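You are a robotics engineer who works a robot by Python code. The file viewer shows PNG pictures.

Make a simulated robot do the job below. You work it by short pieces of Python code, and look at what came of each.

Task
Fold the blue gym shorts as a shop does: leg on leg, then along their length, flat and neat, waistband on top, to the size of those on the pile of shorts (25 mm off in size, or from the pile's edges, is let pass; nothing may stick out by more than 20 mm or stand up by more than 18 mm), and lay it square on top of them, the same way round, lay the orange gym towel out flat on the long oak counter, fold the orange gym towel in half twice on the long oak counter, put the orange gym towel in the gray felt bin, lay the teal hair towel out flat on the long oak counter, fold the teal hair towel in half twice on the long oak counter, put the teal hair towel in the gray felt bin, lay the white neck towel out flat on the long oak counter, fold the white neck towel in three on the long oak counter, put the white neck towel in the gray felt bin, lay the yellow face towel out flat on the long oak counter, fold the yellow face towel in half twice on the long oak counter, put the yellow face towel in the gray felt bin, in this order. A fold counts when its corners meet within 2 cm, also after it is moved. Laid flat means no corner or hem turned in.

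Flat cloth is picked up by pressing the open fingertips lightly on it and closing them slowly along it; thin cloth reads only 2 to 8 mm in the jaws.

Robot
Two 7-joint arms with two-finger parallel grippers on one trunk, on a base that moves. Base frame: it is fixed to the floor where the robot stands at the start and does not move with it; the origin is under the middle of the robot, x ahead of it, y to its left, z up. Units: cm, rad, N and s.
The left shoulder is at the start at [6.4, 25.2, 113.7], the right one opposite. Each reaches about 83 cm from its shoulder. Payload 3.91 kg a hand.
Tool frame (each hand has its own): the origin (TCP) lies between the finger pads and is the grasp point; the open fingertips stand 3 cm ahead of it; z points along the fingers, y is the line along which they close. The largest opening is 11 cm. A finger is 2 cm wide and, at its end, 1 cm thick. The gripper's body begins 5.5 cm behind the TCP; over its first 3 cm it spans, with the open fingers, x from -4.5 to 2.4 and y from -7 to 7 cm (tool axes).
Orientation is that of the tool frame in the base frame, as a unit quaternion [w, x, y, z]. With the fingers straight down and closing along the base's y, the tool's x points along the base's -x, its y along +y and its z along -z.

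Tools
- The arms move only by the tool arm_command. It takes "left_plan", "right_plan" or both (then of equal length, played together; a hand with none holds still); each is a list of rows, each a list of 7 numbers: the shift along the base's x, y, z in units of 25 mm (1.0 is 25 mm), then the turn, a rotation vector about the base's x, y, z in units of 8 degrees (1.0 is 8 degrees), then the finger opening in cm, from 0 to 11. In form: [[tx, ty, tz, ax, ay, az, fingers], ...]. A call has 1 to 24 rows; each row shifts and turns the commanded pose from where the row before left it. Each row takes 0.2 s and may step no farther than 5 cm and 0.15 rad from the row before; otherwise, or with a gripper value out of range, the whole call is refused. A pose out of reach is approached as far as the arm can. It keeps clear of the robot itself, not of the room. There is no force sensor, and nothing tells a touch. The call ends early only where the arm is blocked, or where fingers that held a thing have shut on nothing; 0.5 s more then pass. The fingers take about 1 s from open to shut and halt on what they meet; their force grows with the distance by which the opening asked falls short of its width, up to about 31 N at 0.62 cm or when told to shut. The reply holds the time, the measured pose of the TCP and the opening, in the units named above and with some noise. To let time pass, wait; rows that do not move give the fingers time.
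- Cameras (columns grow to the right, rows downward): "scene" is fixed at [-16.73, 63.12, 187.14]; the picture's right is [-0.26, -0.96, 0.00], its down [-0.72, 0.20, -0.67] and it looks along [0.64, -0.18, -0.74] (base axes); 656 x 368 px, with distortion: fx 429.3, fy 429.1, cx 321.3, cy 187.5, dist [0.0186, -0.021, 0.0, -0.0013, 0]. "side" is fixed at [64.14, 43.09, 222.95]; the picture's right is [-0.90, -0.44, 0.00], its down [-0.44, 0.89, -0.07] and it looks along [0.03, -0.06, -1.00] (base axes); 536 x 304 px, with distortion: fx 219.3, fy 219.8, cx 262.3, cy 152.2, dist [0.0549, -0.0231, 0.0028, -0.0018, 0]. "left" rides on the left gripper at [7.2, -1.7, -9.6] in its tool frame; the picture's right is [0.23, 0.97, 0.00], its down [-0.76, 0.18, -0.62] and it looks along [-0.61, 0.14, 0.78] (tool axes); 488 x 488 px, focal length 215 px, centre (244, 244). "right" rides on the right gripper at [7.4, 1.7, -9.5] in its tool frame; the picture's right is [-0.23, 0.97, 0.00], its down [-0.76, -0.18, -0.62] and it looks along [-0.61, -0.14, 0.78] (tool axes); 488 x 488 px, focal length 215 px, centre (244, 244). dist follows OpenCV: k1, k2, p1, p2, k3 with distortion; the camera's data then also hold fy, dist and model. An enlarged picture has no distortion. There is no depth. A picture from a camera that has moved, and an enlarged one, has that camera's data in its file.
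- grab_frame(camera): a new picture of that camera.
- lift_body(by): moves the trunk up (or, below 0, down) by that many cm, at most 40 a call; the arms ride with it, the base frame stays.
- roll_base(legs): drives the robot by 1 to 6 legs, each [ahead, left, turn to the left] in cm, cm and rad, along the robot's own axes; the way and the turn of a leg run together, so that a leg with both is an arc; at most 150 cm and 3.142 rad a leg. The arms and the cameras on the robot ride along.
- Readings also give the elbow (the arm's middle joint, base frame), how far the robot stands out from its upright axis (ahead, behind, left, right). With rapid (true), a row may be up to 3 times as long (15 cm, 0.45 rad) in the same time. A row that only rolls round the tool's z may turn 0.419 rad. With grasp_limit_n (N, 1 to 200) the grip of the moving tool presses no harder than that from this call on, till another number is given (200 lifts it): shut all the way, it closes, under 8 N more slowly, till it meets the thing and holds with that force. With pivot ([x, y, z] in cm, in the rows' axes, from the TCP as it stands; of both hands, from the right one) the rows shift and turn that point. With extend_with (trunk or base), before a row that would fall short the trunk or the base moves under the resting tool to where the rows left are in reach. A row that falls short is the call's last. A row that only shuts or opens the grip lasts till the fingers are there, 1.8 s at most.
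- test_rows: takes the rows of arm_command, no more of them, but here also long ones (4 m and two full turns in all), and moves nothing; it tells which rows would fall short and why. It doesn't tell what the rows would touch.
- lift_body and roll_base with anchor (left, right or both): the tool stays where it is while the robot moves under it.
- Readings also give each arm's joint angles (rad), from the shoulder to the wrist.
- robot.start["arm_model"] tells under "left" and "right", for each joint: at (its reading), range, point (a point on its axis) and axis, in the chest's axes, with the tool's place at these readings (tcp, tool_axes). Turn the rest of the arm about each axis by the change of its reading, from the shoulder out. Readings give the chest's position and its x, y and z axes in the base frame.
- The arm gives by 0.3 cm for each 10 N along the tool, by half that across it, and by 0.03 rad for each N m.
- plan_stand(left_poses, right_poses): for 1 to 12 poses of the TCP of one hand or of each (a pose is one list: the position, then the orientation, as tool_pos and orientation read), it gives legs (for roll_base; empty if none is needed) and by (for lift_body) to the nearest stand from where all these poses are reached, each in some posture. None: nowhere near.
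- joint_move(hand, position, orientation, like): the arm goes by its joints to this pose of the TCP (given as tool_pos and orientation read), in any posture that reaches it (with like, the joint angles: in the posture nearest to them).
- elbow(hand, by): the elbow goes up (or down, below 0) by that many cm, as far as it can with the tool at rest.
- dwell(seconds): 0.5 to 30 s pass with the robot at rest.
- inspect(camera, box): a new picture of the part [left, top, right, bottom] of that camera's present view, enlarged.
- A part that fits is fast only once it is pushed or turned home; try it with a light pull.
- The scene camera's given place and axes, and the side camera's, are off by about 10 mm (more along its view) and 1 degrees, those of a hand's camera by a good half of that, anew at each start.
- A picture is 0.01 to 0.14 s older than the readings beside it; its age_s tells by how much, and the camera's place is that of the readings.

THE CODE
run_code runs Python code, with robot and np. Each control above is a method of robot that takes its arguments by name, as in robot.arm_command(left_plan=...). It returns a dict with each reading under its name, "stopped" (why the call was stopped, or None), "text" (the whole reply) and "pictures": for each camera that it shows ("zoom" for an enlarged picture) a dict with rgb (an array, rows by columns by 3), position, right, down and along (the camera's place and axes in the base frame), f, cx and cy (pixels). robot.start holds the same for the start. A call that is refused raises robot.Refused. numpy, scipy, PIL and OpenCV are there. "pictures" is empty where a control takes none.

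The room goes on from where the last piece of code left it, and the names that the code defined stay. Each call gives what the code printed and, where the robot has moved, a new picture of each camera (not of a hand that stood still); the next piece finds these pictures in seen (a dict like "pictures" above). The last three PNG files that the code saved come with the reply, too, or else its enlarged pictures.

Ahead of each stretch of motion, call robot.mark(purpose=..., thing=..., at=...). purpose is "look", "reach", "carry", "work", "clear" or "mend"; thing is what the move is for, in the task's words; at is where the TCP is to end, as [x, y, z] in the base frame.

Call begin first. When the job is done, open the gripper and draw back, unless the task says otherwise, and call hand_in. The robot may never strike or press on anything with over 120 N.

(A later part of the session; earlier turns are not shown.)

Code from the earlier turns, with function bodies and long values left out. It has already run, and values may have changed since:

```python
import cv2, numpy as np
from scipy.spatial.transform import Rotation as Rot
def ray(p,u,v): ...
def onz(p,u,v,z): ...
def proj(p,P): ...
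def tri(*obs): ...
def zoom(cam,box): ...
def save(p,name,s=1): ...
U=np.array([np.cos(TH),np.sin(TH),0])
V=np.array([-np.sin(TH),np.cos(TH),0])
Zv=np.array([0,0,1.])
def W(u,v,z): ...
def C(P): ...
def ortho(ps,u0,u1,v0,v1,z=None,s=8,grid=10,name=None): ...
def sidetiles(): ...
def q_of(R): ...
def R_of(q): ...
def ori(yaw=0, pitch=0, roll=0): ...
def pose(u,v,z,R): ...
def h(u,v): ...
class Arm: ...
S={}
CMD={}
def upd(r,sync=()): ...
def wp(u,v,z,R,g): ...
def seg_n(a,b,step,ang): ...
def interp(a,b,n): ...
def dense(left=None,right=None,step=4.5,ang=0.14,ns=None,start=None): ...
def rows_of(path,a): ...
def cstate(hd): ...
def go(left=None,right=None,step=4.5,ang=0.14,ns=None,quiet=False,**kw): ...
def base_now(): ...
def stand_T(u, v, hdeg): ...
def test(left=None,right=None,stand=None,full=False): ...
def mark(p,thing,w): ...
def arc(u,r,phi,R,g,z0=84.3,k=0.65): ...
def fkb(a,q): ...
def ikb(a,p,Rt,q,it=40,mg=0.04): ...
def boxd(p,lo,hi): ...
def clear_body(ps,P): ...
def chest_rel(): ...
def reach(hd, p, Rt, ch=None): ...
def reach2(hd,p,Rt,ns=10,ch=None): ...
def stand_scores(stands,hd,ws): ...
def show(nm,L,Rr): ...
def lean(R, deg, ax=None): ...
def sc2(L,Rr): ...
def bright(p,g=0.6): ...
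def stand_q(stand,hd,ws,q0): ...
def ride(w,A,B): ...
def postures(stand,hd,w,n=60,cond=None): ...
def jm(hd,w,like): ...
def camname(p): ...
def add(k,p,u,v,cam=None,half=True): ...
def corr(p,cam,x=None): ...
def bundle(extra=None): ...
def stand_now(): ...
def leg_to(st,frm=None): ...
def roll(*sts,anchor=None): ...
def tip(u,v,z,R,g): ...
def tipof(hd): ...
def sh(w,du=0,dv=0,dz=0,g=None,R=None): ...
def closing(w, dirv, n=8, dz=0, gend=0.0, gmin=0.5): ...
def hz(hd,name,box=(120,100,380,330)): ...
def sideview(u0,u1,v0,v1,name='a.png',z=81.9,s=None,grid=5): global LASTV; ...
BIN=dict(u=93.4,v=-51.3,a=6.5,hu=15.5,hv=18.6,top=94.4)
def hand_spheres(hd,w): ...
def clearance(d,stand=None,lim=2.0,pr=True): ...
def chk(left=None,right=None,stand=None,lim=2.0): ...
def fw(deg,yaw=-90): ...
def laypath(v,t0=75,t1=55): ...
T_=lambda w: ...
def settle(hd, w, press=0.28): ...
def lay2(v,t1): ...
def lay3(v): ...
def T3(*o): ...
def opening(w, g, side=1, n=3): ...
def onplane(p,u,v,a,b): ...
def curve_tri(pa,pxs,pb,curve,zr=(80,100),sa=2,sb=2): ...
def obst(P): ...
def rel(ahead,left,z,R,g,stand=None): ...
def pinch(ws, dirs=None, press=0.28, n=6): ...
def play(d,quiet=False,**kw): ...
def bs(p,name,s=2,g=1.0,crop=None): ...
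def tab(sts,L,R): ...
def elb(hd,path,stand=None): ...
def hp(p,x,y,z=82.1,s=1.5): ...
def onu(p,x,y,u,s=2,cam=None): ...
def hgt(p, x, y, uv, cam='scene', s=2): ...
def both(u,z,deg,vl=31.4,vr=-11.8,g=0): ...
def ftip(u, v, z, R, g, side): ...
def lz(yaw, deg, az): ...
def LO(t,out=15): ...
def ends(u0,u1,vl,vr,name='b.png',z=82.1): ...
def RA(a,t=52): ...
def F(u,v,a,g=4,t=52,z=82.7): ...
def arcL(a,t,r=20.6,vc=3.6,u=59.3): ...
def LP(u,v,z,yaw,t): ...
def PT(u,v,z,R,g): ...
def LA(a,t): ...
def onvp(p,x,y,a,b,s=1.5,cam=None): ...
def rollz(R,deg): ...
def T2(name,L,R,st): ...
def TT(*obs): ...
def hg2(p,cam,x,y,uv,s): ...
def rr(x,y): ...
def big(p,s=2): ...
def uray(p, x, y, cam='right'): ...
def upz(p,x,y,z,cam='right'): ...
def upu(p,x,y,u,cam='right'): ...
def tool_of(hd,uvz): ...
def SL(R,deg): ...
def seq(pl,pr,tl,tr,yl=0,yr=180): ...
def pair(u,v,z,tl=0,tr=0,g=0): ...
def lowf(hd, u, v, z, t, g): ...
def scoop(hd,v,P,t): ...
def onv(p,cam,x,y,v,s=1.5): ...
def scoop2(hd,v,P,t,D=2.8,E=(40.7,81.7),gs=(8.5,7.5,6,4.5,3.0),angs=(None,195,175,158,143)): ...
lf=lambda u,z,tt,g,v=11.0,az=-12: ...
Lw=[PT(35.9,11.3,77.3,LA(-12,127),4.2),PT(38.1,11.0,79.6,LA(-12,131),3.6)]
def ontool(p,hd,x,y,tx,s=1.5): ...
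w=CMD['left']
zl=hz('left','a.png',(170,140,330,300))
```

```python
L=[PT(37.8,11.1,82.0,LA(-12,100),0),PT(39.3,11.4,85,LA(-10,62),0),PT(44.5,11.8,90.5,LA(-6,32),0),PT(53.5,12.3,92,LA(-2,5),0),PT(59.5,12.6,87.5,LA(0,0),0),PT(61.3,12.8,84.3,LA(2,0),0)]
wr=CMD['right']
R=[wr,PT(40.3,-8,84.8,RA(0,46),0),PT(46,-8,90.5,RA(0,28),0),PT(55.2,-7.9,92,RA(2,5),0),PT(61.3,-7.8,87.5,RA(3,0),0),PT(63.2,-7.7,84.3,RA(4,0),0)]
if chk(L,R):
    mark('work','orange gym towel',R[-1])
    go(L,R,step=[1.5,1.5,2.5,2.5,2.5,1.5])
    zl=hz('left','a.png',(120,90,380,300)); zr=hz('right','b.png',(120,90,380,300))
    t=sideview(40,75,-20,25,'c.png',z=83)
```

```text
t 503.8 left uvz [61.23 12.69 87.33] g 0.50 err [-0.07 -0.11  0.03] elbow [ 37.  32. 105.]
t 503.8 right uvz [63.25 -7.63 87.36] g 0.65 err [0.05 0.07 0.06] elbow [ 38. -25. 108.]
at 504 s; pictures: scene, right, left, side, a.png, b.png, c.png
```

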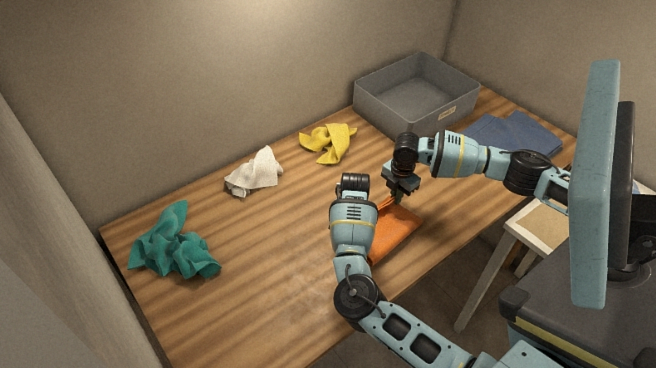

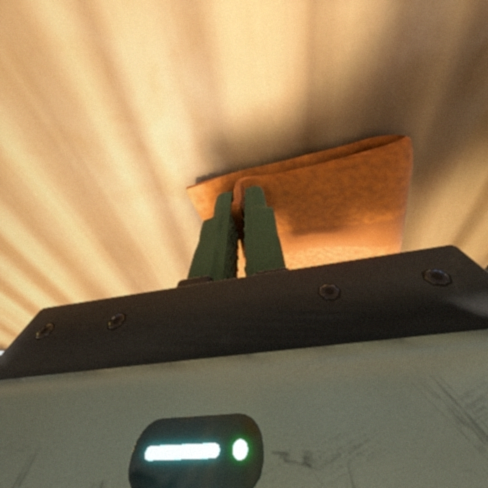

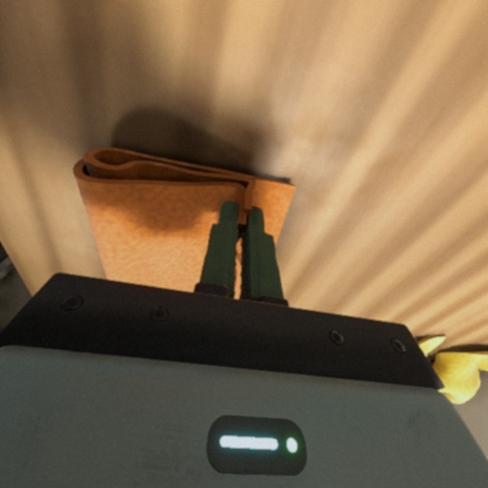

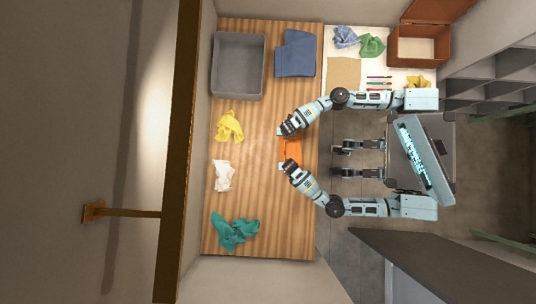

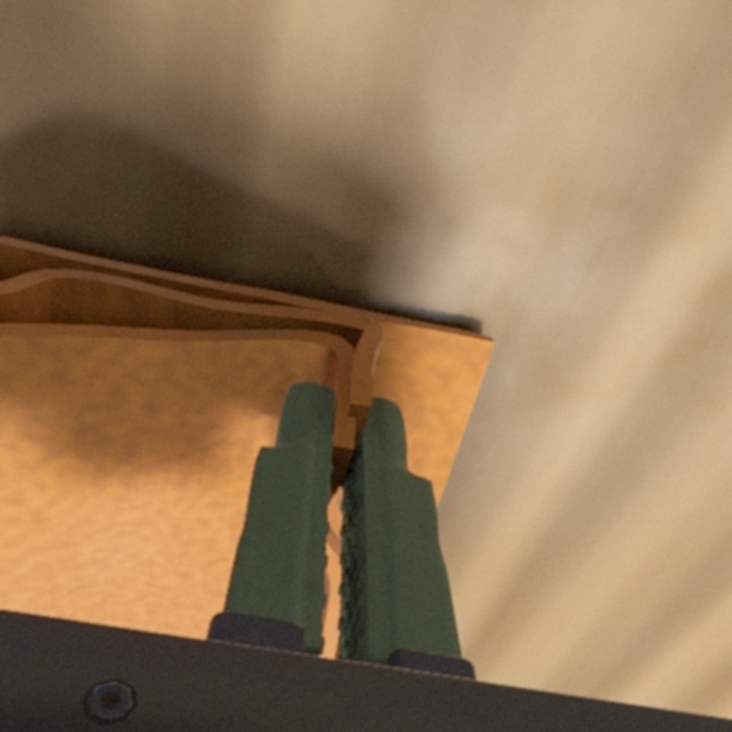

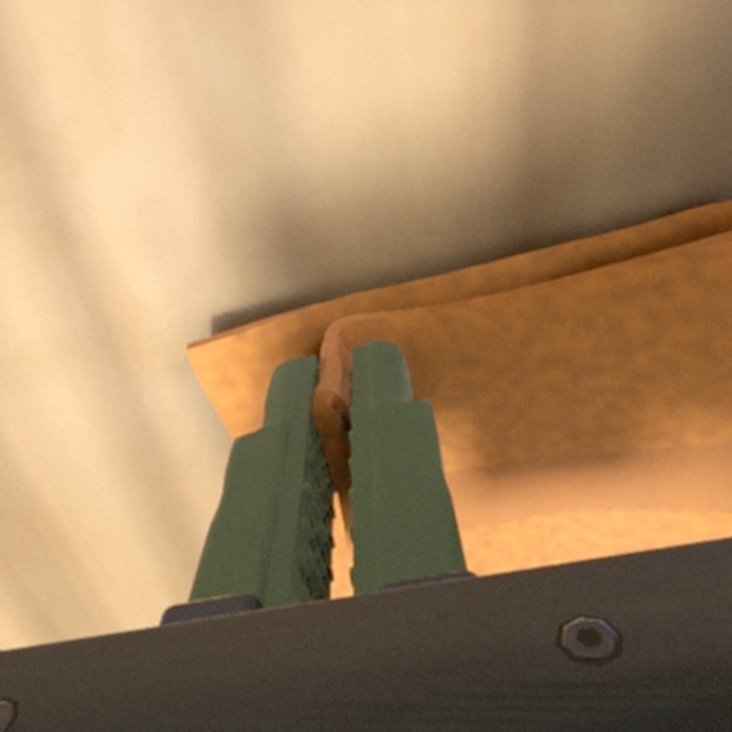

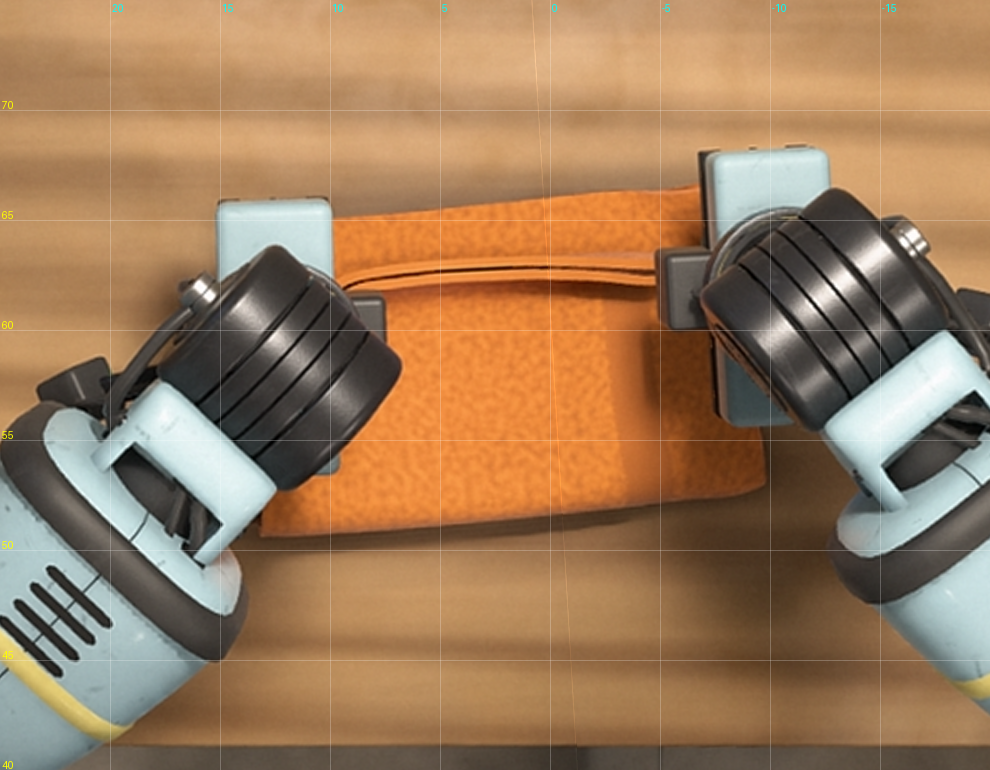

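```python
def ontz(p,hd,x,y,tz,s=1.5):
    o,d=ray(corr(p,hd),(x+.5)/s-.5,(y+.5)/s-.5); R=R_of(S[hd+'_orientation']);o=R.T@(o-np.array(S[hd+'_tool_pos']));d=R.T@d
    return (o+d*(tz-o[2])/d[2]).round(2)
print('L far corner',hp(corr(zl,'left'),493,340,82.6),'side',hp(corr(zl,'left'),100,258,82.6),'tipcorner',ontz(zl,'left',332,388,3),ontz(zl,'left',371,398,3),'bend in',ontz(zl,'left',375,325,3.8),'bend out',ontz(zl,'left',345,345,3.3))
for tx in (1.3,1.7,2.1): print(tx,ontool(zl,'left',360,408,tx),ontool(zl,'left',343,448,tx))
print('R far corner',hp(corr(zr,'right'),188,347,82.6),'tipcorner',ontz(zr,'right',318,357,3),ontz(zr,'right',352,350,3),'bend',ontz(zr,'right',335,325,3.5))
for tx in (1.5,2,2.5): print(tx,ontool(zr,'right',330,395,tx))
print(tipof('left'),tipof('right'))
```

```text
L far corner [64.52375468 14.87701005] side [54.89666899 14.36706032] tipcorner [ 0.73 -0.46  3.  ] [0.68 0.49 3.  ] bend in [2.13 0.24 3.8 ] bend out [ 1.71 -0.38  3.3 ]
1.3 [1.3  0.06 1.3 ] [ 1.3  -0.29 -0.32]
1.7 [ 1.7  -0.05  0.58] [ 1.7  -0.37 -0.94]
2.1 [ 2.1  -0.16 -0.15] [ 2.1  -0.46 -1.56]
R far corner [66.8126157  -9.05330711] tipcorner [ 1.44 -0.23  3.  ] [1.43 0.51 3.  ] bend [1.85 0.24 3.5 ]
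1.5 [1.5  0.09 1.04]
2 [2.   0.24 0.05]
2.5 [ 2.5   0.39 -0.95]
[61.23 12.7  84.33] [63.24 -7.62 84.36]
at 504 s; pictures: none, as the robot has not moved
```

```python
wl=PT(61.5,13.25,83.85,LA(2,0),0); wr=PT(63.5,-7.3,83.85,RA(4,0),0)
ol=opening(wl,4.2,-1,3); orr=opening(wr,4.2,1,3)
ol=[sh(w,dz=0.12*(i+1)) for i,w in enumerate(ol)]; orr=[sh(w,dz=0.12*(i+1)) for i,w in enumerate(orr)]
L=[wl]+ol; R=[wr]+orr
if chk(L,R):
    mark('clear','orange gym towel',R[-1])
    go(L,R,step=1,ns=[2,1,1,1])
    zl=hz('left','a.png',(120,90,380,300)); zr=hz('right','b.png',(120,90,380,300))
```

```text
t 505.2 left uvz [63.22 13.26 87.08] g 4.22 err [-0.03 -0.05 -0.13] elbow [ 37.  30. 106.]
t 505.2 right uvz [65.4  -7.14 87.2 ] g 4.24 err [ 0.16  0.04 -0.01] elbow [ 38. -20. 108.]
at 505 s; pictures: scene, right, left, side, a.png, b.png
```

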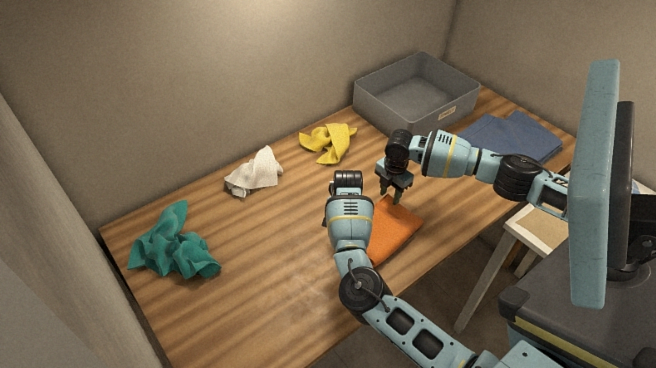

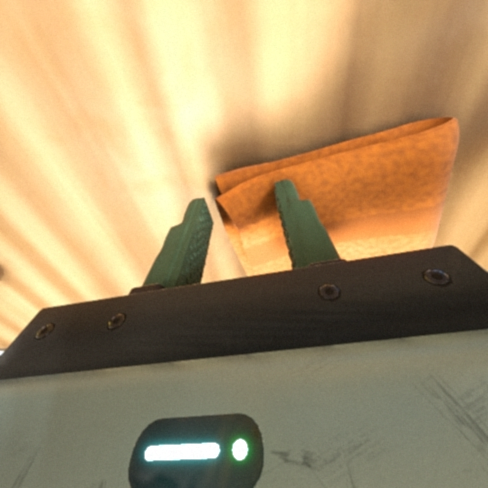

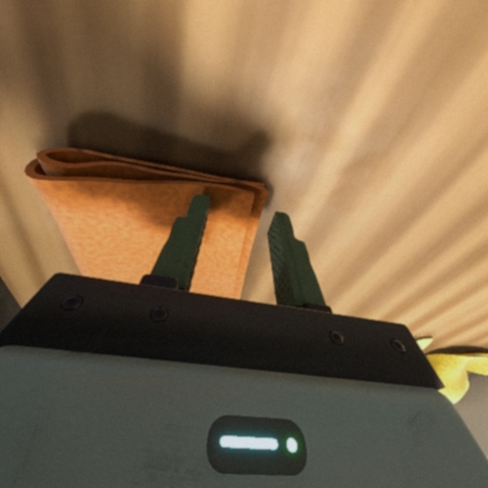

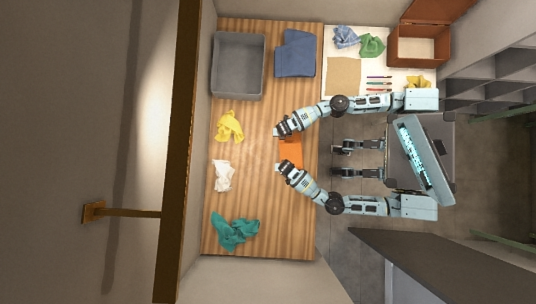

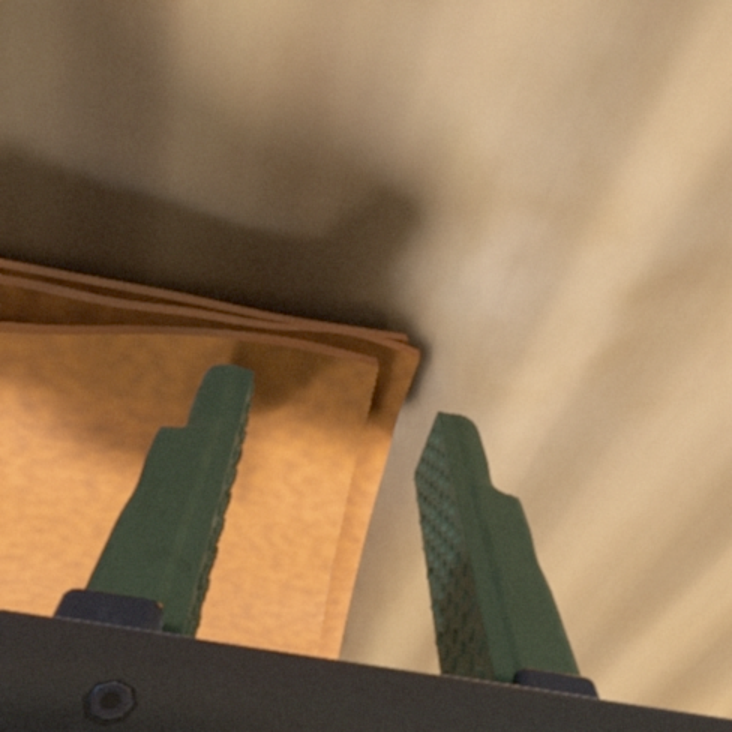

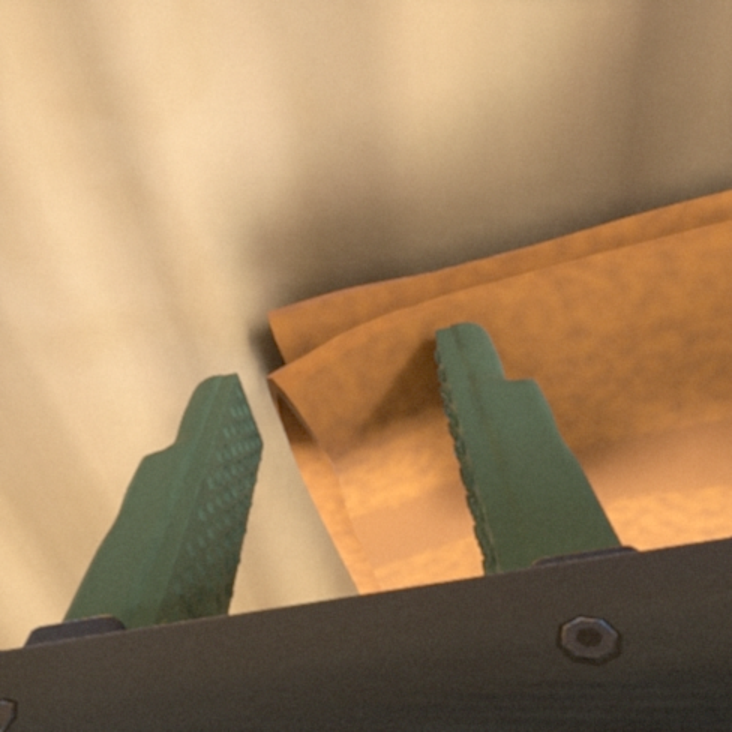

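```python
wl,wr=CMD['left'],CMD['right']
L=[sh(wl,dz=2.5,du=0.3),PT(58.5,10,92,LA(20,0),8)]; R=[sh(wr,dz=2.5,du=0.3),PT(54,-15,94,RA(5,15),4.5)]
if chk(L,R):
    mark('clear','orange gym towel',R[-1])
    go(L,R,step=[2,4])
    t=sideview(42,72,-18,22,'c.png',z=83.2)
    zl=hz('left','a.png',(60,60,400,300))
print(BIN)
```

```text
t 507.2 left uvz [58.57 10.   94.87] g 8.03 err [ 0.07  0.   -0.13] elbow [ 38.  32. 107.]
t 507.2 right uvz [ 53.33 -14.98  96.91] g 4.54 err [0.11 0.09 0.01] elbow [ 32. -41. 110.]
{'u': 94.2, 'v': -47.9, 'a': -0.6, 'hu': 15.35, 'hv': 18.65, 'top': 94.4}
at 507 s; pictures: scene, right, left, side, c.png, a.png
```

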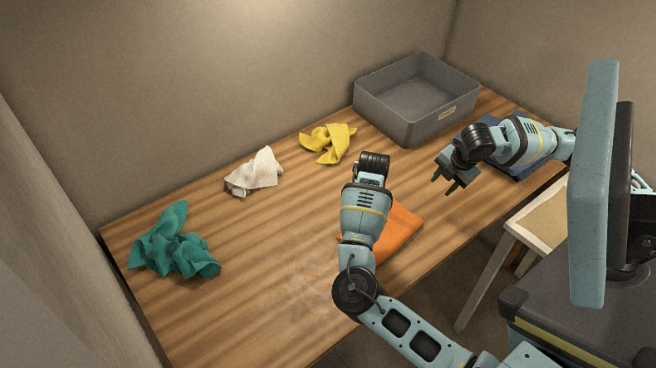

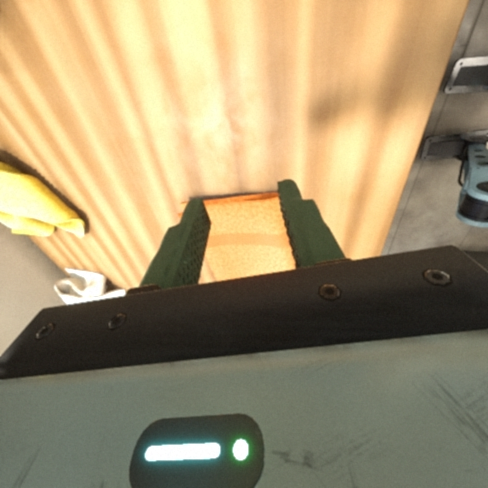

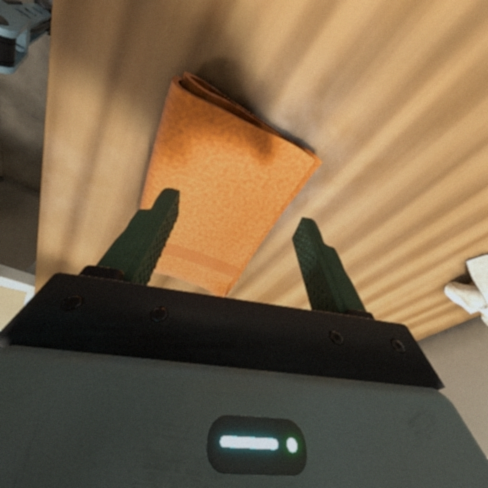

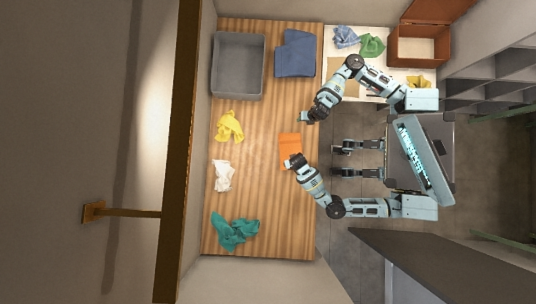

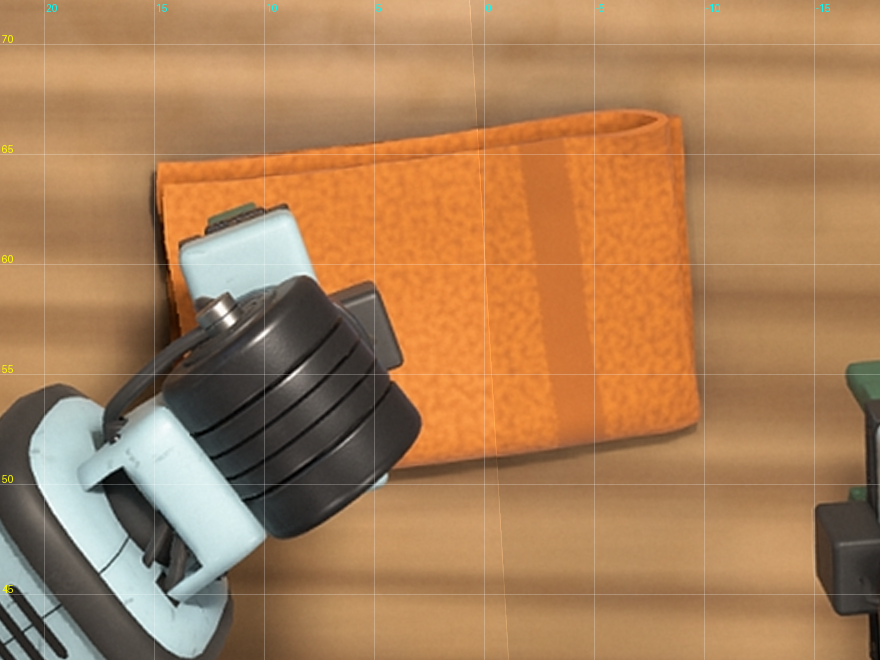

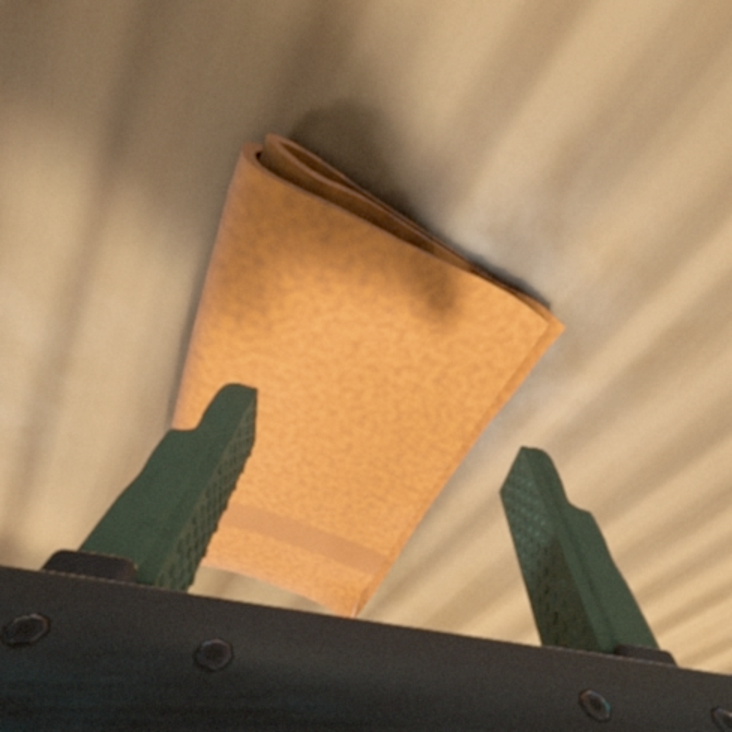

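```python
def binpath(opt,pitch,tau,u=94,z0=83.5,depth=4.5,ln=23.6):
    h=ln-depth
    if opt=='A': R0=ori(180,-pitch); s=1; v0=-63.3
    else: R0=ori(0,pitch); s=-1; v0=-32.5
    return [PT(u,v0+s*6,118,R0,0),PT(u,v0,z0+h+1,R0,0),PT(u,v0+s*h/2,z0+h/2,SL(R0,-s*tau/2),0),PT(u,v0+s*h,z0+0.7,SL(R0,-s*tau),0),PT(u,v0+s*(h+3),z0+6,SL(R0,-s*tau*.6),3)]
for opt in 'AB':
  for pitch in (0,12,24):
    P=binpath(opt,pitch,35)
    sts=[(22,-3,17),(22,-5,5),(20,-8.8,0),(17,-8.8,-12),(15,-8.8,-20)]
    print(opt,pitch,stand_scores(sts,'right',P).round(0))
for opt in 'AB':
  for pitch in (0,12,24):
    P=binpath(opt,pitch,35)
    print('left',opt,pitch,stand_scores([(20,-8.8,-10),(15,-8.8,-20),(15,-5,-35),(15,0,-50)],'left',P).round(0))
```

```text
A 0 [-57. -58. -60. -66. -71.]
A 12 [-53. -55. -57. -63. -66.]
A 24 [ 16. -51. -53. -59. -65.]
B 0 [-57. -58. -60. -65. -69.]
B 12 [-54. -55. -56. -63. -67.]
B 24 [ 17. -51. -53. -58. -64.]
left A 0 [-81. -81. -76. -76.]
left A 12 [-79. -76. -77. -74.]
left A 24 [-78. -74. -74. -71.]
left B 0 [-79. -77. -77. -75.]
left B 12 [-79. -75. -75. -73.]
left B 24 [-78. -74. -73. -71.]
at 507 s; pictures: none, as the robot has not moved
```

```python
def binpath(phi,tau,cu,cv,cam='L',psi=0,z0=83.0,depth=4.5,ln=23.6,tau0=None):
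    d=np.array([np.cos(np.radians(phi)),np.sin(np.radians(phi))]); c=np.array([cu,cv]); far=c+d*ln/2; h=ln-depth
    def RR(t):
        R=lz((-90 if cam=='L' else 90)+phi,t,phi)
        n=np.cross(Zv,d[0]*U+d[1]*V)   # left of the pointing direction
        ax=np.cross(R[:,2],n); return Rot.from_rotvec(ax/np.linalg.norm(ax)*np.radians(psi)).as_matrix()@R
    t0=tau if tau0 is None else tau0
    pt=lambda s,z,t,g=0: PT(*(far-d*s),z,RR(t),g)
    return [pt(5,116,t0),pt(1.5,z0+h+1,t0),pt(h/2,z0+h/2,tau),pt(h,z0+0.9,tau),pt(h+1,z0+2.2,tau,2.5),pt(h+3,z0+7,tau*.6,2.5)]
def hclear(hd,path):
    best=(99,None,None)
    for i,w in enumerate(path):
        P,r,nm=hand_spheres(hd,w); x=obst(P)['bin']-r; j=x.argmin()
        if x[j]<best[0]: best=(round(float(x[j]),1),nm[j],i)
    return best
for cam in 'LR':
  for phi,cu,cv in[(-90,90,-51.5),(-90,94,-51.5),(-75,93,-50.5),(-60,94.5,-50)]:
    for psi in (0,12):
      for tau in (30,40):
        P=binpath(phi,tau,cu,cv,cam,psi,tau0=45)
        print(cam,phi,cu,psi,tau,stand_scores([(22,-3,17),(20,-7,10)],'right',P).round(0),hclear('right',P))
```

```text
L -90 90 0 30 [14. 12.] (0.2, 'body', 4)
L -90 90 0 40 [-51.  12.] (-1.2, 'body', 4)
L -90 90 12 30 [15. 16.] (0.2, 'body', 4)
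L -90 90 12 40 [17. 15.] (-1.2, 'body', 4)
L -90 94 0 30 [ 15. -52.] (0.2, 'body', 4)
L -90 94 0 40 [ 14. -52.] (-1.3, 'body', 4)
L -90 94 12 30 [18. 13.] (0.2, 'body', 4)
L -90 94 12 40 [17. 13.] (-1.2, 'body', 4)
L -75 93 0 30 [13. 11.] (-0.5, 'body', 4)
L -75 93 0 40 [17. 11.] (-1.0, 'body', 4)
L -75 93 12 30 [17. 15.] (0.3, 'body', 4)
L -75 93 12 40 [19. 15.] (-1.0, 'body', 4)
L -60 94.5 0 30 [ 8. 10.] (0.8, 'body', 4)
L -60 94.5 0 40 [14. 13.] (-0.5, 'body', 4)
L -60 94.5 12 30 [ 7. 15.] (0.0, 'body', 4)
L -60 94.5 12 40 [14. 16.] (-0.6, 'body', 4)
R -90 90 0 30 [17. 13.] (-0.0, 'cam', 3)
R -90 90 0 40 [17. 13.] (-1.2, 'body', 4)
R -90 90 12 30 [19. 16.] (-2.7, 'cam', 3)
R -90 90 12 40 [18. 15.] (-2.7, 'cam', 4)
R -90 94 0 30 [ 14. -52.] (0.2, 'body', 4)
R -90 94 0 40 [ 15. -52.] (-1.3, 'body', 4)
R -90 94 12 30 [18. 13.] (0.2, 'body', 4)
R -90 94 12 40 [17. 13.] (-1.2, 'body', 4)
R -75 93 0 30 [17. 11.] (-0.8, 'cam', 3)
R -75 93 0 40 [17. 11.] (-1.5, 'cam', 4)
R -75 93 12 30 [18. 16.] (-2.9, 'cam', 3)
R -75 93 12 40 [18. 16.] (-2.5, 'cam', 3)
R -60 94.5 0 30 [18. 13.] (-2.1, 'cam', 3)
R -60 94.5 0 40 [18. 12.] (-2.9, 'cam', 3)
R -60 94.5 12 30 [19. 16.] (-2.0, 'cam', 3)
R -60 94.5 12 40 [19. 16.] (-1.2, 'cam', 3)
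at 507 s; pictures: none, as the robot has not moved
```

```python
def rpath(v,t,az):
    return [PT(40,v-10,88,RA(az,45),4),PT(33,v-3,80,RA(az,90),4),PT(34.5,v,75.5,RA(az,t),4),PT(37.8,v,79.5,RA(az,t),4),PT(37.5,v,83,RA(az,90),0),PT(42,v,92,RA(az,45),0),PT(50,v,104,RA(az,20),0)]
for st in [(-1.35,2.95,0),(-1.5,12,0)]:
  for dv in (-6,0):
    for t in (110,125,140):
        az=12; P=rpath(st[1]+dv,t,az)
        print(st,dv,t,test(None,P,stand=st)[:150],elb('right',P,st)[2:4],clearance(dense(None,P,step=2.5) if st[1]<5 else {'right':P},st,4,pr=False))
```

```text
(-1.35, 2.95, 0) -6 110 right hand would fall short: row 1, 2, 3 (row 1: joint 4 at its end (1 is at the shoulder); short by 2.7 cm and 0.087 rad; another posture of the arm  [[14.0, -34.0, 84.0], [16.0, -35.0, 85.0]] {('right', 'table'): (-3.7, 'elbow', 24)}
(-1.35, 2.95, 0) -6 125 right hand would fall short: row 1, 2, 3 (row 1: joint 4 at its end (1 is at the shoulder); short by 2.7 cm and 0.087 rad; another posture of the arm  [[13.0, -31.0, 82.0], [15.0, -32.0, 83.0]] {('right', 'table'): (-3.9, 'elbow', 28)}
(-1.35, 2.95, 0) -6 140 right hand would fall short: row 1, 2, 3 (row 1: joint 4 at its end (1 is at the shoulder); short by 2.7 cm and 0.087 rad; another posture of the arm  [[12.0, -25.0, 81.0], [14.0, -28.0, 82.0]] {('right', 'table'): (-4.1, 'elbow', 32)}
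(-1.35, 2.95, 0) 0 110 right hand would fall short: row 1, 2 (row 1: joint 4 at its end (1 is at the shoulder); short by 0.3 cm and 0.017 rad; another posture of the arm rea [[16.0, -29.0, 83.0], [17.0, -30.0, 83.0]] {('right', 'table'): (-4.0, 'elbow', 22)}
(-1.35, 2.95, 0) 0 125 right hand would fall short: row 1, 2 (row 1: joint 4 at its end (1 is at the shoulder); short by 0.3 cm and 0.017 rad; another posture of the arm rea [[14.0, -25.0, 82.0], [16.0, -27.0, 82.0]] {('right', 'table'): (-4.1, 'elbow', 25)}
(-1.35, 2.95, 0) 0 140 right hand would fall short: row 1, 2 (row 1: joint 4 at its end (1 is at the shoulder); short by 0.3 cm and 0.017 rad; another posture of the arm rea [[12.0, -19.0, 81.0], [14.0, -22.0, 81.0]] {('right', 'table'): (-4.1, 'elbow', 29)}
(-1.5, 12, 0) -6 110 right hand would fall short: row 1, 2, 3 (row 1: joint 4 at its end (1 is at the shoulder); short by 2.6 cm and 0.087 rad; another posture of the arm  [[14.0, -25.0, 84.0], [16.0, -26.0, 85.0]] {('right', 'table'): (0.8, 'elbow', 4)}
(-1.5, 12, 0) -6 125 right hand would fall short: row 1, 2, 3 (row 1: joint 4 at its end (1 is at the shoulder); short by 2.6 cm and 0.087 rad; another posture of the arm  [[13.0, -22.0, 82.0], [15.0, -23.0, 83.0]] {('right', 'table'): (0.2, 'elbow', 4)}
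(-1.5, 12, 0) -6 140 right hand would fall short: row 1, 2, 3 (row 1: joint 4 at its end (1 is at the shoulder); short by 2.6 cm and 0.087 rad; another posture of the arm  [[12.0, -16.0, 81.0], [14.0, -19.0, 82.0]] {('right', 'table'): (-0.6, 'elbow', 4)}
(-1.5, 12, 0) 0 110 right hand would fall short: row 2 (row 2: joint 4 at its end (1 is at the shoulder); short by 14.5 cm and 0.785 rad; another posture of the arm reach [[16.0, -19.0, 83.0], [17.0, -21.0, 83.0]] {('right', 'table'): (2.8, 'elbow', 1)}
(-1.5, 12, 0) 0 125 right hand would fall short: row 2 (row 2: joint 4 at its end (1 is at the shoulder); short by 14.5 cm and 0.785 rad; another posture of the arm reach [[14.0, -16.0, 82.0], [16.0, -18.0, 82.0]] {('right', 'table'): (2.7, 'elbow', 4)}
(-1.5, 12, 0) 0 140 right hand would fall short: row 2 (row 2: joint 4 at its end (1 is at the shoulder); short by 14.5 cm and 0.785 rad; another posture of the arm reach [[12.0, -10.0, 81.0], [14.0, -13.0, 81.0]] {('right', 'table'): (2.8, 'elbow', 1)}
at 507 s; pictures: scene, side
```

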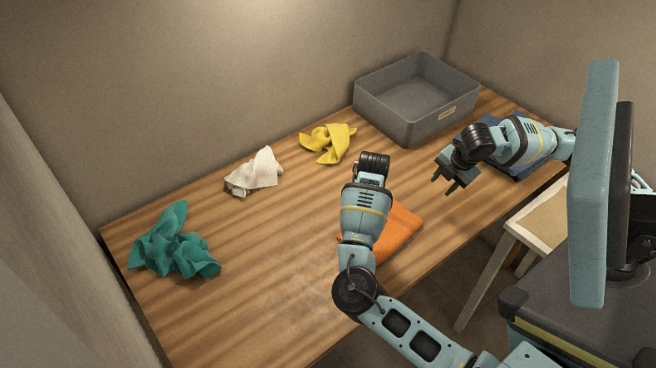

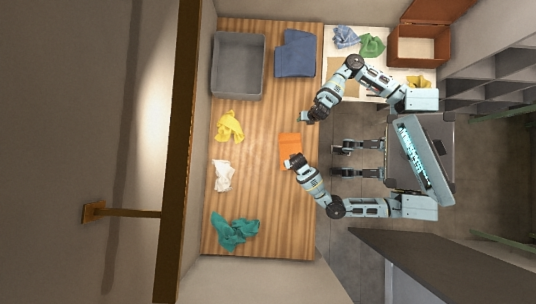

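```python
def slidepath(c0,y0,c1,y1,z,g=10,n=6):
    out=[]
    for i in range(n+1):
        k=i/n; kr=min(1,k*1.45); ku=k**1.6
        out.append(PT(c0[0]+(c1[0]-c0[0])*ku,c0[1]+(c1[1]-c0[1])*k,z,ori(y0+(y1-y0)*kr,0),g))
    return out
for st in [(-3,16,0),(-5,16,0),(-5,19,0)]:
  for vp in (13,16):
    for y0 in (5.3,-174.7):
        P=[PT(58.7,10,90,ori((-70+y0)/2,0),10),PT(58.7,-0.3,86,ori(y0,0),10)]+slidepath((58.74,-0.3),y0,(48.1,vp),y0+84.7,82.9)
        print(st,vp,y0,test(P,None,stand=st)[:150],elb('left',P,st)[-1])
    for t in (125,140):
        P=rpath(vp+0.6,t,12); P[0]=PT(38,vp-12,88,RA(12,35),4); P[1]=PT(33.5,vp-3,79,RA(12,80),4)
        print('  R',t,test(None,P,stand=st)[:150],elb('right',P,st),clearance({'right':P},st,8,pr=False))
```

```text
(-3, 16, 0) 13 5.3 left hand would fall short: row 2, 3, 4, 5, 6 (row 2: the arm would meet the robot's body; short by 11.0 cm and 0.663 rad; another posture of the arm  [34.0, 40.0, 101.0]
(-3, 16, 0) 13 -174.7 left hand would fall short: row 2, 3, 4, 5, 6 (row 2: the arm would meet the robot's body; short by 11.0 cm and 0.908 rad; another posture of the arm  [36.0, 41.0, 109.0]
  R 125 right hand would fall short: row 1, 2, 3 (row 1: joint 4 at its end (1 is at the shoulder); short by 0.7 cm and 0.017 rad; another posture of the arm  [[27.0, -32.0, 107.0], [19.0, -24.0, 88.0], [14.0, -14.0, 82.0], [15.0, -16.0, 83.0], [14.0, -22.0, 84.0], [12.0, -1.0, 83.0], [36.0, -17.0, 117.0]] {('right', 'table'): (4.8, 'elbow', 4)}
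  R 140 right hand would fall short: row 1, 2, 3 (row 1: joint 4 at its end (1 is at the shoulder); short by 0.7 cm and 0.017 rad; another posture of the arm  [[27.0, -32.0, 107.0], [19.0, -24.0, 88.0], [12.0, -8.0, 81.0], [13.0, -11.0, 82.0], [5.0, -20.0, 82.0], [12.0, -0.0, 83.0], [36.0, -17.0, 117.0]] {('right', 'table'): (5.5, 'elbow', 4)}
(-3, 16, 0) 16 5.3 left hand would fall short: row 2, 3, 4, 5, 6 (row 2: the arm would meet the robot's body; short by 11.0 cm and 0.663 rad; another posture of the arm  [34.0, 43.0, 101.0]
(-3, 16, 0) 16 -174.7 left hand would fall short: row 2, 3, 4, 5, 6 (row 2: the arm would meet the robot's body; short by 11.0 cm and 0.908 rad; another posture of the arm  [36.0, 44.0, 109.0]
  R 125 right hand would fall short: row 2 (row 2: joint 4 at its end (1 is at the shoulder); short by 13.4 cm and 0.698 rad; another posture of the arm reach [[30.0, -29.0, 109.0], [19.0, -21.0, 87.0], [14.0, -11.0, 82.0], [15.0, -13.0, 83.0], [14.0, -19.0, 83.0], [13.0, 0.0, 83.0], [36.0, -14.0, 118.0]] {('right', 'table'): (6.7, 'elbow', 1)}
  R 140 right hand would fall short: row 2 (row 2: joint 4 at its end (1 is at the shoulder); short by 13.4 cm and 0.698 rad; another posture of the arm reach [[30.0, -29.0, 109.0], [19.0, -21.0, 87.0], [11.0, -5.0, 81.0], [13.0, -8.0, 82.0], [2.0, -15.0, 81.0], [13.0, 0.0, 83.0], [36.0, -14.0, 118.0]] {('right', 'table'): (6.7, 'elbow', 1)}
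(-5, 16, 0) 13 5.3 left hand would fall short: row 1, 2, 3, 4, 5, 6, 7 (row 1: the arm would meet the robot's body; short by 2.1 cm and 0.105 rad; another posture of the [33.0, 40.0, 103.0]
(-5, 16, 0) 13 -174.7 left hand would fall short: row 1, 2, 3, 4, 5, 6, 7 (row 1: the arm is stretched; short by 2.1 cm and 0.14 rad; another posture of the arm reaches the [34.0, 40.0, 108.0]
  R 125 every row is in reach [[25.0, -32.0, 107.0], [18.0, -24.0, 89.0], [13.0, -14.0, 82.0], [14.0, -16.0, 83.0], [14.0, -22.0, 85.0], [32.0, -20.0, 104.0], [34.0, -17.0, 118.0]] {('right', 'table'): (5.1, 'elbow', 4)}
  R 140 every row is in reach [[25.0, -32.0, 107.0], [18.0, -24.0, 89.0], [11.0, -8.0, 81.0], [13.0, -10.0, 82.0], [5.0, -20.0, 82.0], [12.0, -1.0, 83.0], [34.0, -16.0, 117.0]] {('right', 'table'): (5.7, 'elbow', 4)}
(-5, 16, 0) 16 5.3 left hand would fall short: row 1, 2, 3, 4, 5, 6 (row 1: the arm would meet the robot's body; short by 2.1 cm and 0.105 rad; another posture of the ar [33.0, 43.0, 103.0]
(-5, 16, 0) 16 -174.7 left hand would fall short: row 1, 2, 3, 4, 5, 6 (row 1: the arm is stretched; short by 2.1 cm and 0.14 rad; another posture of the arm reaches the la [34.0, 43.0, 109.0]
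  R 125 every row is in reach [[28.0, -29.0, 108.0], [19.0, -21.0, 88.0], [13.0, -11.0, 82.0], [15.0, -13.0, 83.0], [14.0, -19.0, 84.0], [14.0, -2.0, 84.0], [34.0, -14.0, 117.0]] {('right', 'table'): (7.4, 'elbow', 4)}
  R 140 every row is in reach [[28.0, -29.0, 108.0], [19.0, -21.0, 88.0], [10.0, -4.0, 82.0], [12.0, -7.0, 82.0], [1.0, -15.0, 81.0], [14.0, -1.0, 84.0], [34.0, -14.0, 117.0]] {('right', 'table'): (7.7, 'elbow', 1)}
(-5, 19, 0) 13 5.3 left hand would fall short: row 1, 2, 3, 4, 5, 6, 7 (row 1: the arm would meet the robot's body; short by 4.5 cm and 0.192 rad; another posture of the [33.0, 40.0, 104.0]
(-5, 19, 0) 13 -174.7 left hand would fall short: row 1, 2, 3, 4, 5, 6, 7 (row 1: the arm would meet the robot's body; short by 4.5 cm and 0.244 rad; another posture of the [34.0, 40.0, 108.0]
  R 125 right hand would fall short: row 2, 3 (row 2: joint 4 at its end (1 is at the shoulder); short by 14.3 cm and 0.733 rad; another posture of the arm re [[21.0, -32.0, 106.0], [15.0, -25.0, 89.0], [12.0, -13.0, 83.0], [14.0, -15.0, 84.0], [12.0, -22.0, 86.0], [30.0, -20.0, 103.0], [33.0, -16.0, 117.0]] {('right', 'table'): (5.8, 'elbow', 4)}
  R 140 right hand would fall short: row 2, 3 (row 2: joint 4 at its end (1 is at the shoulder); short by 14.3 cm and 0.733 rad; another posture of the arm re [[21.0, -32.0, 106.0], [15.0, -25.0, 89.0], [11.0, -8.0, 81.0], [12.0, -10.0, 82.0], [6.0, -20.0, 83.0], [30.0, -20.0, 102.0], [33.0, -16.0, 117.0]] {('right', 'table'): (5.8, 'elbow', 4)}
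(-5, 19, 0) 16 5.3 left hand would fall short: row 1, 2, 3, 4, 5, 6, 7 (row 1: the arm would meet the robot's body; short by 4.5 cm and 0.192 rad; another posture of the [33.0, 43.0, 103.0]
(-5, 19, 0) 16 -174.7 left hand would fall short: row 1, 2, 3, 4, 5, 6, 7 (row 1: the arm would meet the robot's body; short by 4.5 cm and 0.244 rad; another posture of the [34.0, 43.0, 109.0]
  R 125 every row is in reach [[25.0, -29.0, 107.0], [18.0, -21.0, 89.0], [13.0, -11.0, 82.0], [14.0, -13.0, 83.0], [14.0, -19.0, 85.0], [32.0, -17.0, 104.0], [34.0, -14.0, 118.0]] {('right', 'table'): (7.8, 'elbow', 4)}
  R 140 every row is in reach [[25.0, -29.0, 107.0], [18.0, -21.0, 89.0], [11.0, -5.0, 81.0], [13.0, -7.0, 82.0], [5.0, -17.0, 82.0], [12.0, 2.0, 83.0], [34.0, -13.0, 117.0]] {('right', 'table'): (7.8, 'elbow', 1)}
at 507 s; pictures: scene, side
```

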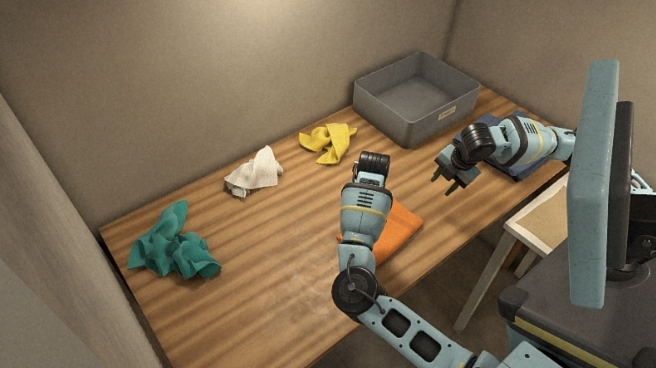

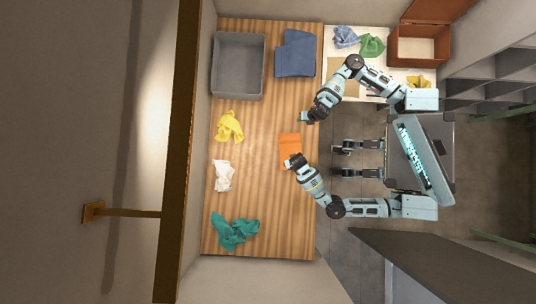

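```python
st=(-5,16,0)
P=[PT(55,-1,90,ori(50,0),10),PT(58.7,-0.3,85,ori(5.3,0),10)]+slidepath((58.74,-0.3),5.3,(48.4,14.5),90,82.9)
PARK=lambda stand=None: rel(40,24,106,LA(-10,10),4,stand)
print(test([PARK(st)],P,stand=st)[:300],elb('left',[PARK(st)],st),elb('right',P,st))
P2=P+[PT(48,13,88,ori(92,0),6),PT(38,6,87,RA(12,35),4),PT(33.5,12,79,RA(12,80),4),PT(34.5,15.1,75.5,RA(12,125),4),PT(37.8,15.1,79.5,RA(12,125),4)]
print(test([PARK(st)],P2,stand=st)[:300],elb('right',P2,st))
```

```text
every row is in reach [[20.0, 68.0, 119.0]] [[32.0, -22.0, 111.0], [33.0, -18.0, 109.0], [33.0, -17.0, 108.0], [34.0, -16.0, 108.0], [34.0, -15.0, 108.0], [34.0, -15.0, 109.0], [34.0, -14.0, 109.0], [34.0, -13.0, 109.0], [34.0, -13.0, 109.0]]
every row is in reach [[32.0, -22.0, 111.0], [33.0, -18.0, 109.0], [33.0, -17.0, 108.0], [34.0, -16.0, 108.0], [34.0, -15.0, 108.0], [34.0, -15.0, 109.0], [34.0, -14.0, 109.0], [34.0, -13.0, 109.0], [34.0, -13.0, 109.0], [34.0, -15.0, 113.0], [30.0, -27.0, 110.0], [20.0, -22.0, 89.0], [13.0, -12.0, 82.0], [15.0, -14.0, 83.0]]
at 507 s; pictures: scene, side
```

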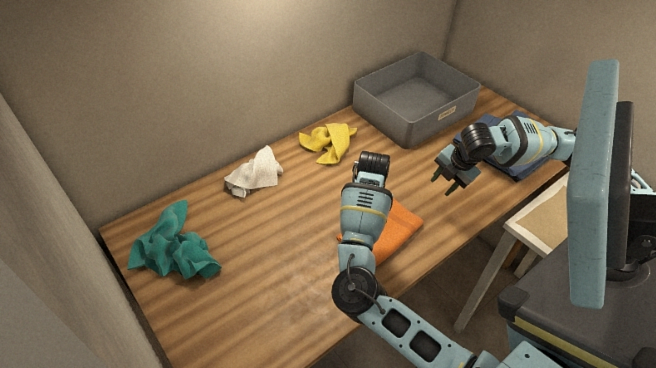

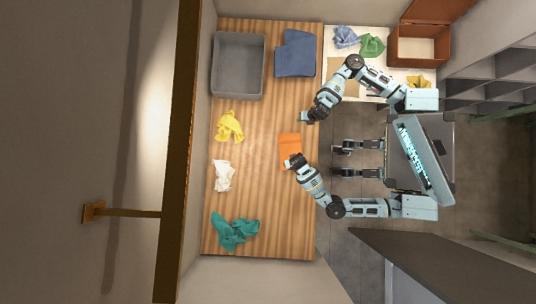

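```python
PARK=lambda stand=None: rel(57,20,100,LA(0,25),4,stand)
print(elb('left',[PARK(st)],st))
mark('reach','orange gym towel',P[2])
roll(st)
Rp=[PT(55,-1,90,ori(50,0),10),PT(58.7,-0.3,85.3,ori(5.3,0),10),PT(58.74,-0.3,83.0,ori(5.3,0),10)]
if chk([PARK()],Rp):
    go([PARK()],Rp,step=[4,3,1])
    print(tipof('right'))
    zr=hz('right','a.png',(40,60,450,300))
    t=sideview(42,72,-18,22,'c.png',z=83.2)
```

```text
[[28.0, 61.0, 110.0]]
t 509.4 None stand (np.float64(-4.94), np.float64(15.76), np.float64(-0.28)) chest [ -0.5  15.8 114.4]
left uvz [54.9  23.04 94.9 ] g 8.03 err [0. 0. 0.] elbow [ 34.  45. 107.]
right uvz [49.74 -1.9  96.92] g 4.54 err [0. 0. 0.] elbow [ 29. -28. 110.]
CLOSE {('left', 'lwall'): (1.9, 'elbow', 13)}
t 512.8 left uvz [ 50.89  35.46 102.73] g 4.03 err [-0.   -0.03  0.01] elbow [ 28.  61. 110.]
t 512.8 right uvz [58.77 -0.27 86.21] g 10.01 err [0.03 0.03 0.21] elbow [ 33. -17. 105.]
[58.76 -0.28 83.21]
at 513 s; pictures: scene, right, left, side, a.png, c.png
```

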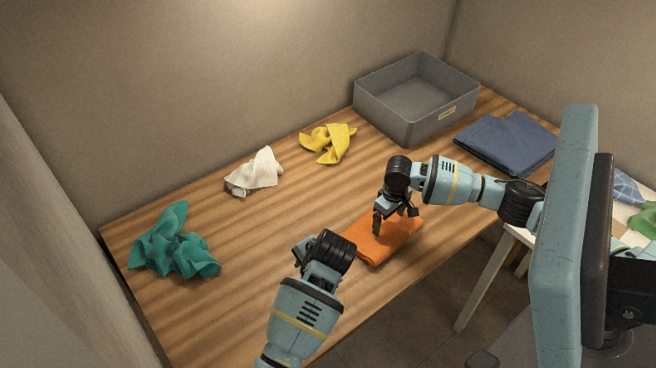

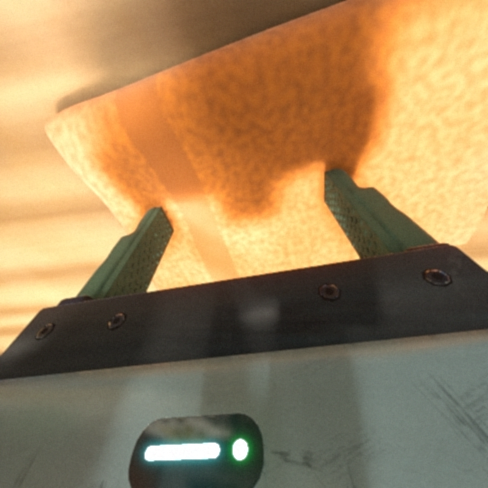

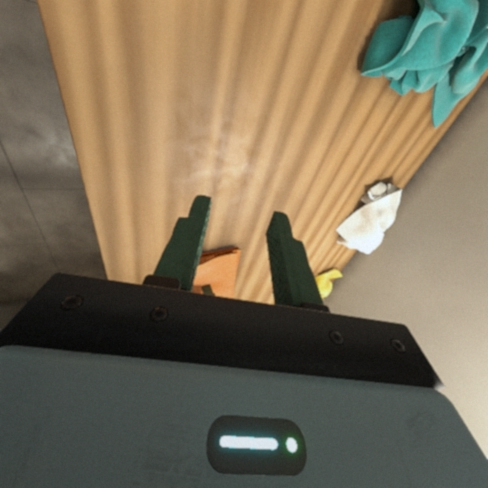

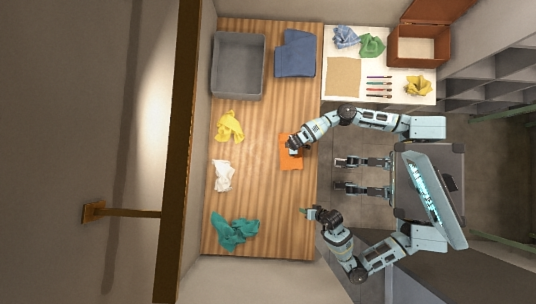

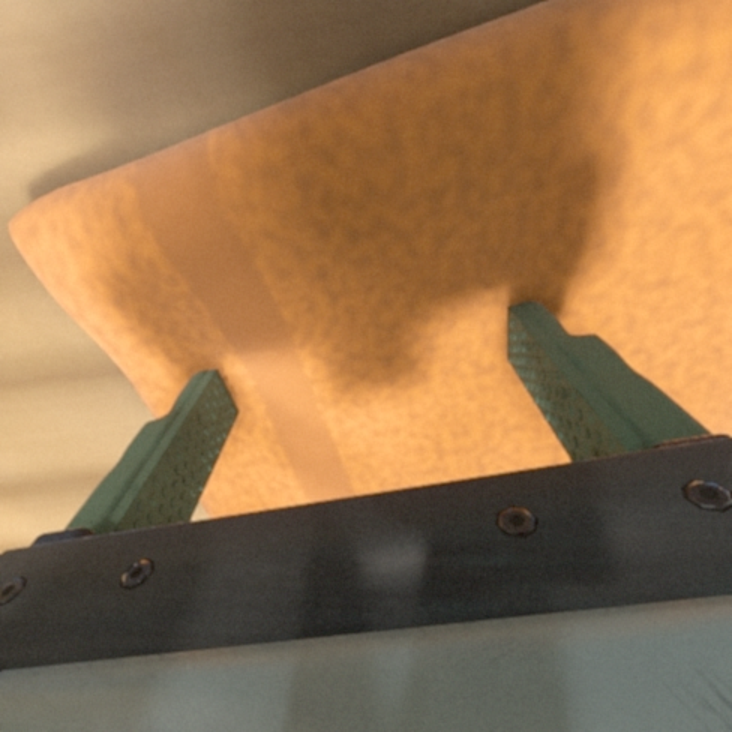

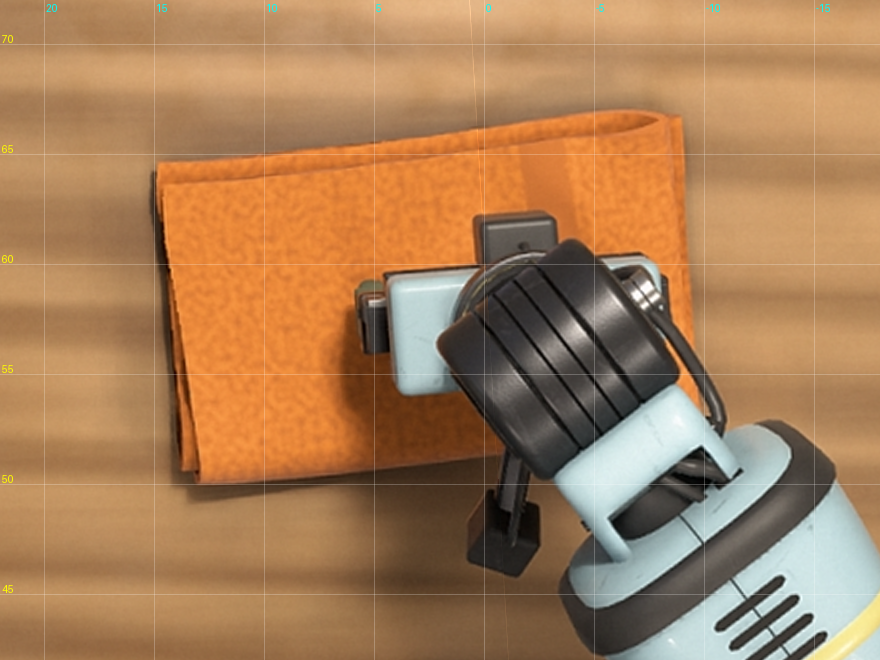

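```python
Ps=[PT(58.74+(55.5-58.74)*k,-0.3+13.5*k,83.03,ori(5.3+84.7*k,0),10) for k in (.25,.5,.75,1)]
if chk(None,Ps):
    mark('carry','orange gym towel',Ps[-1])
    go(None,Ps,step=1.3,ang=0.12)
    t=sideview(34,72,-5,35,'c.png',z=83.2)
    zl=hz('left','a.png',(100,170,380,320))
```

```text
t 516.5 right uvz [55.63 13.14 86.28] g 10.00 err [ 0.13 -0.06  0.25] elbow [ 34.  -9. 107.]
at 516 s; pictures: scene, right, side, c.png, a.png
```

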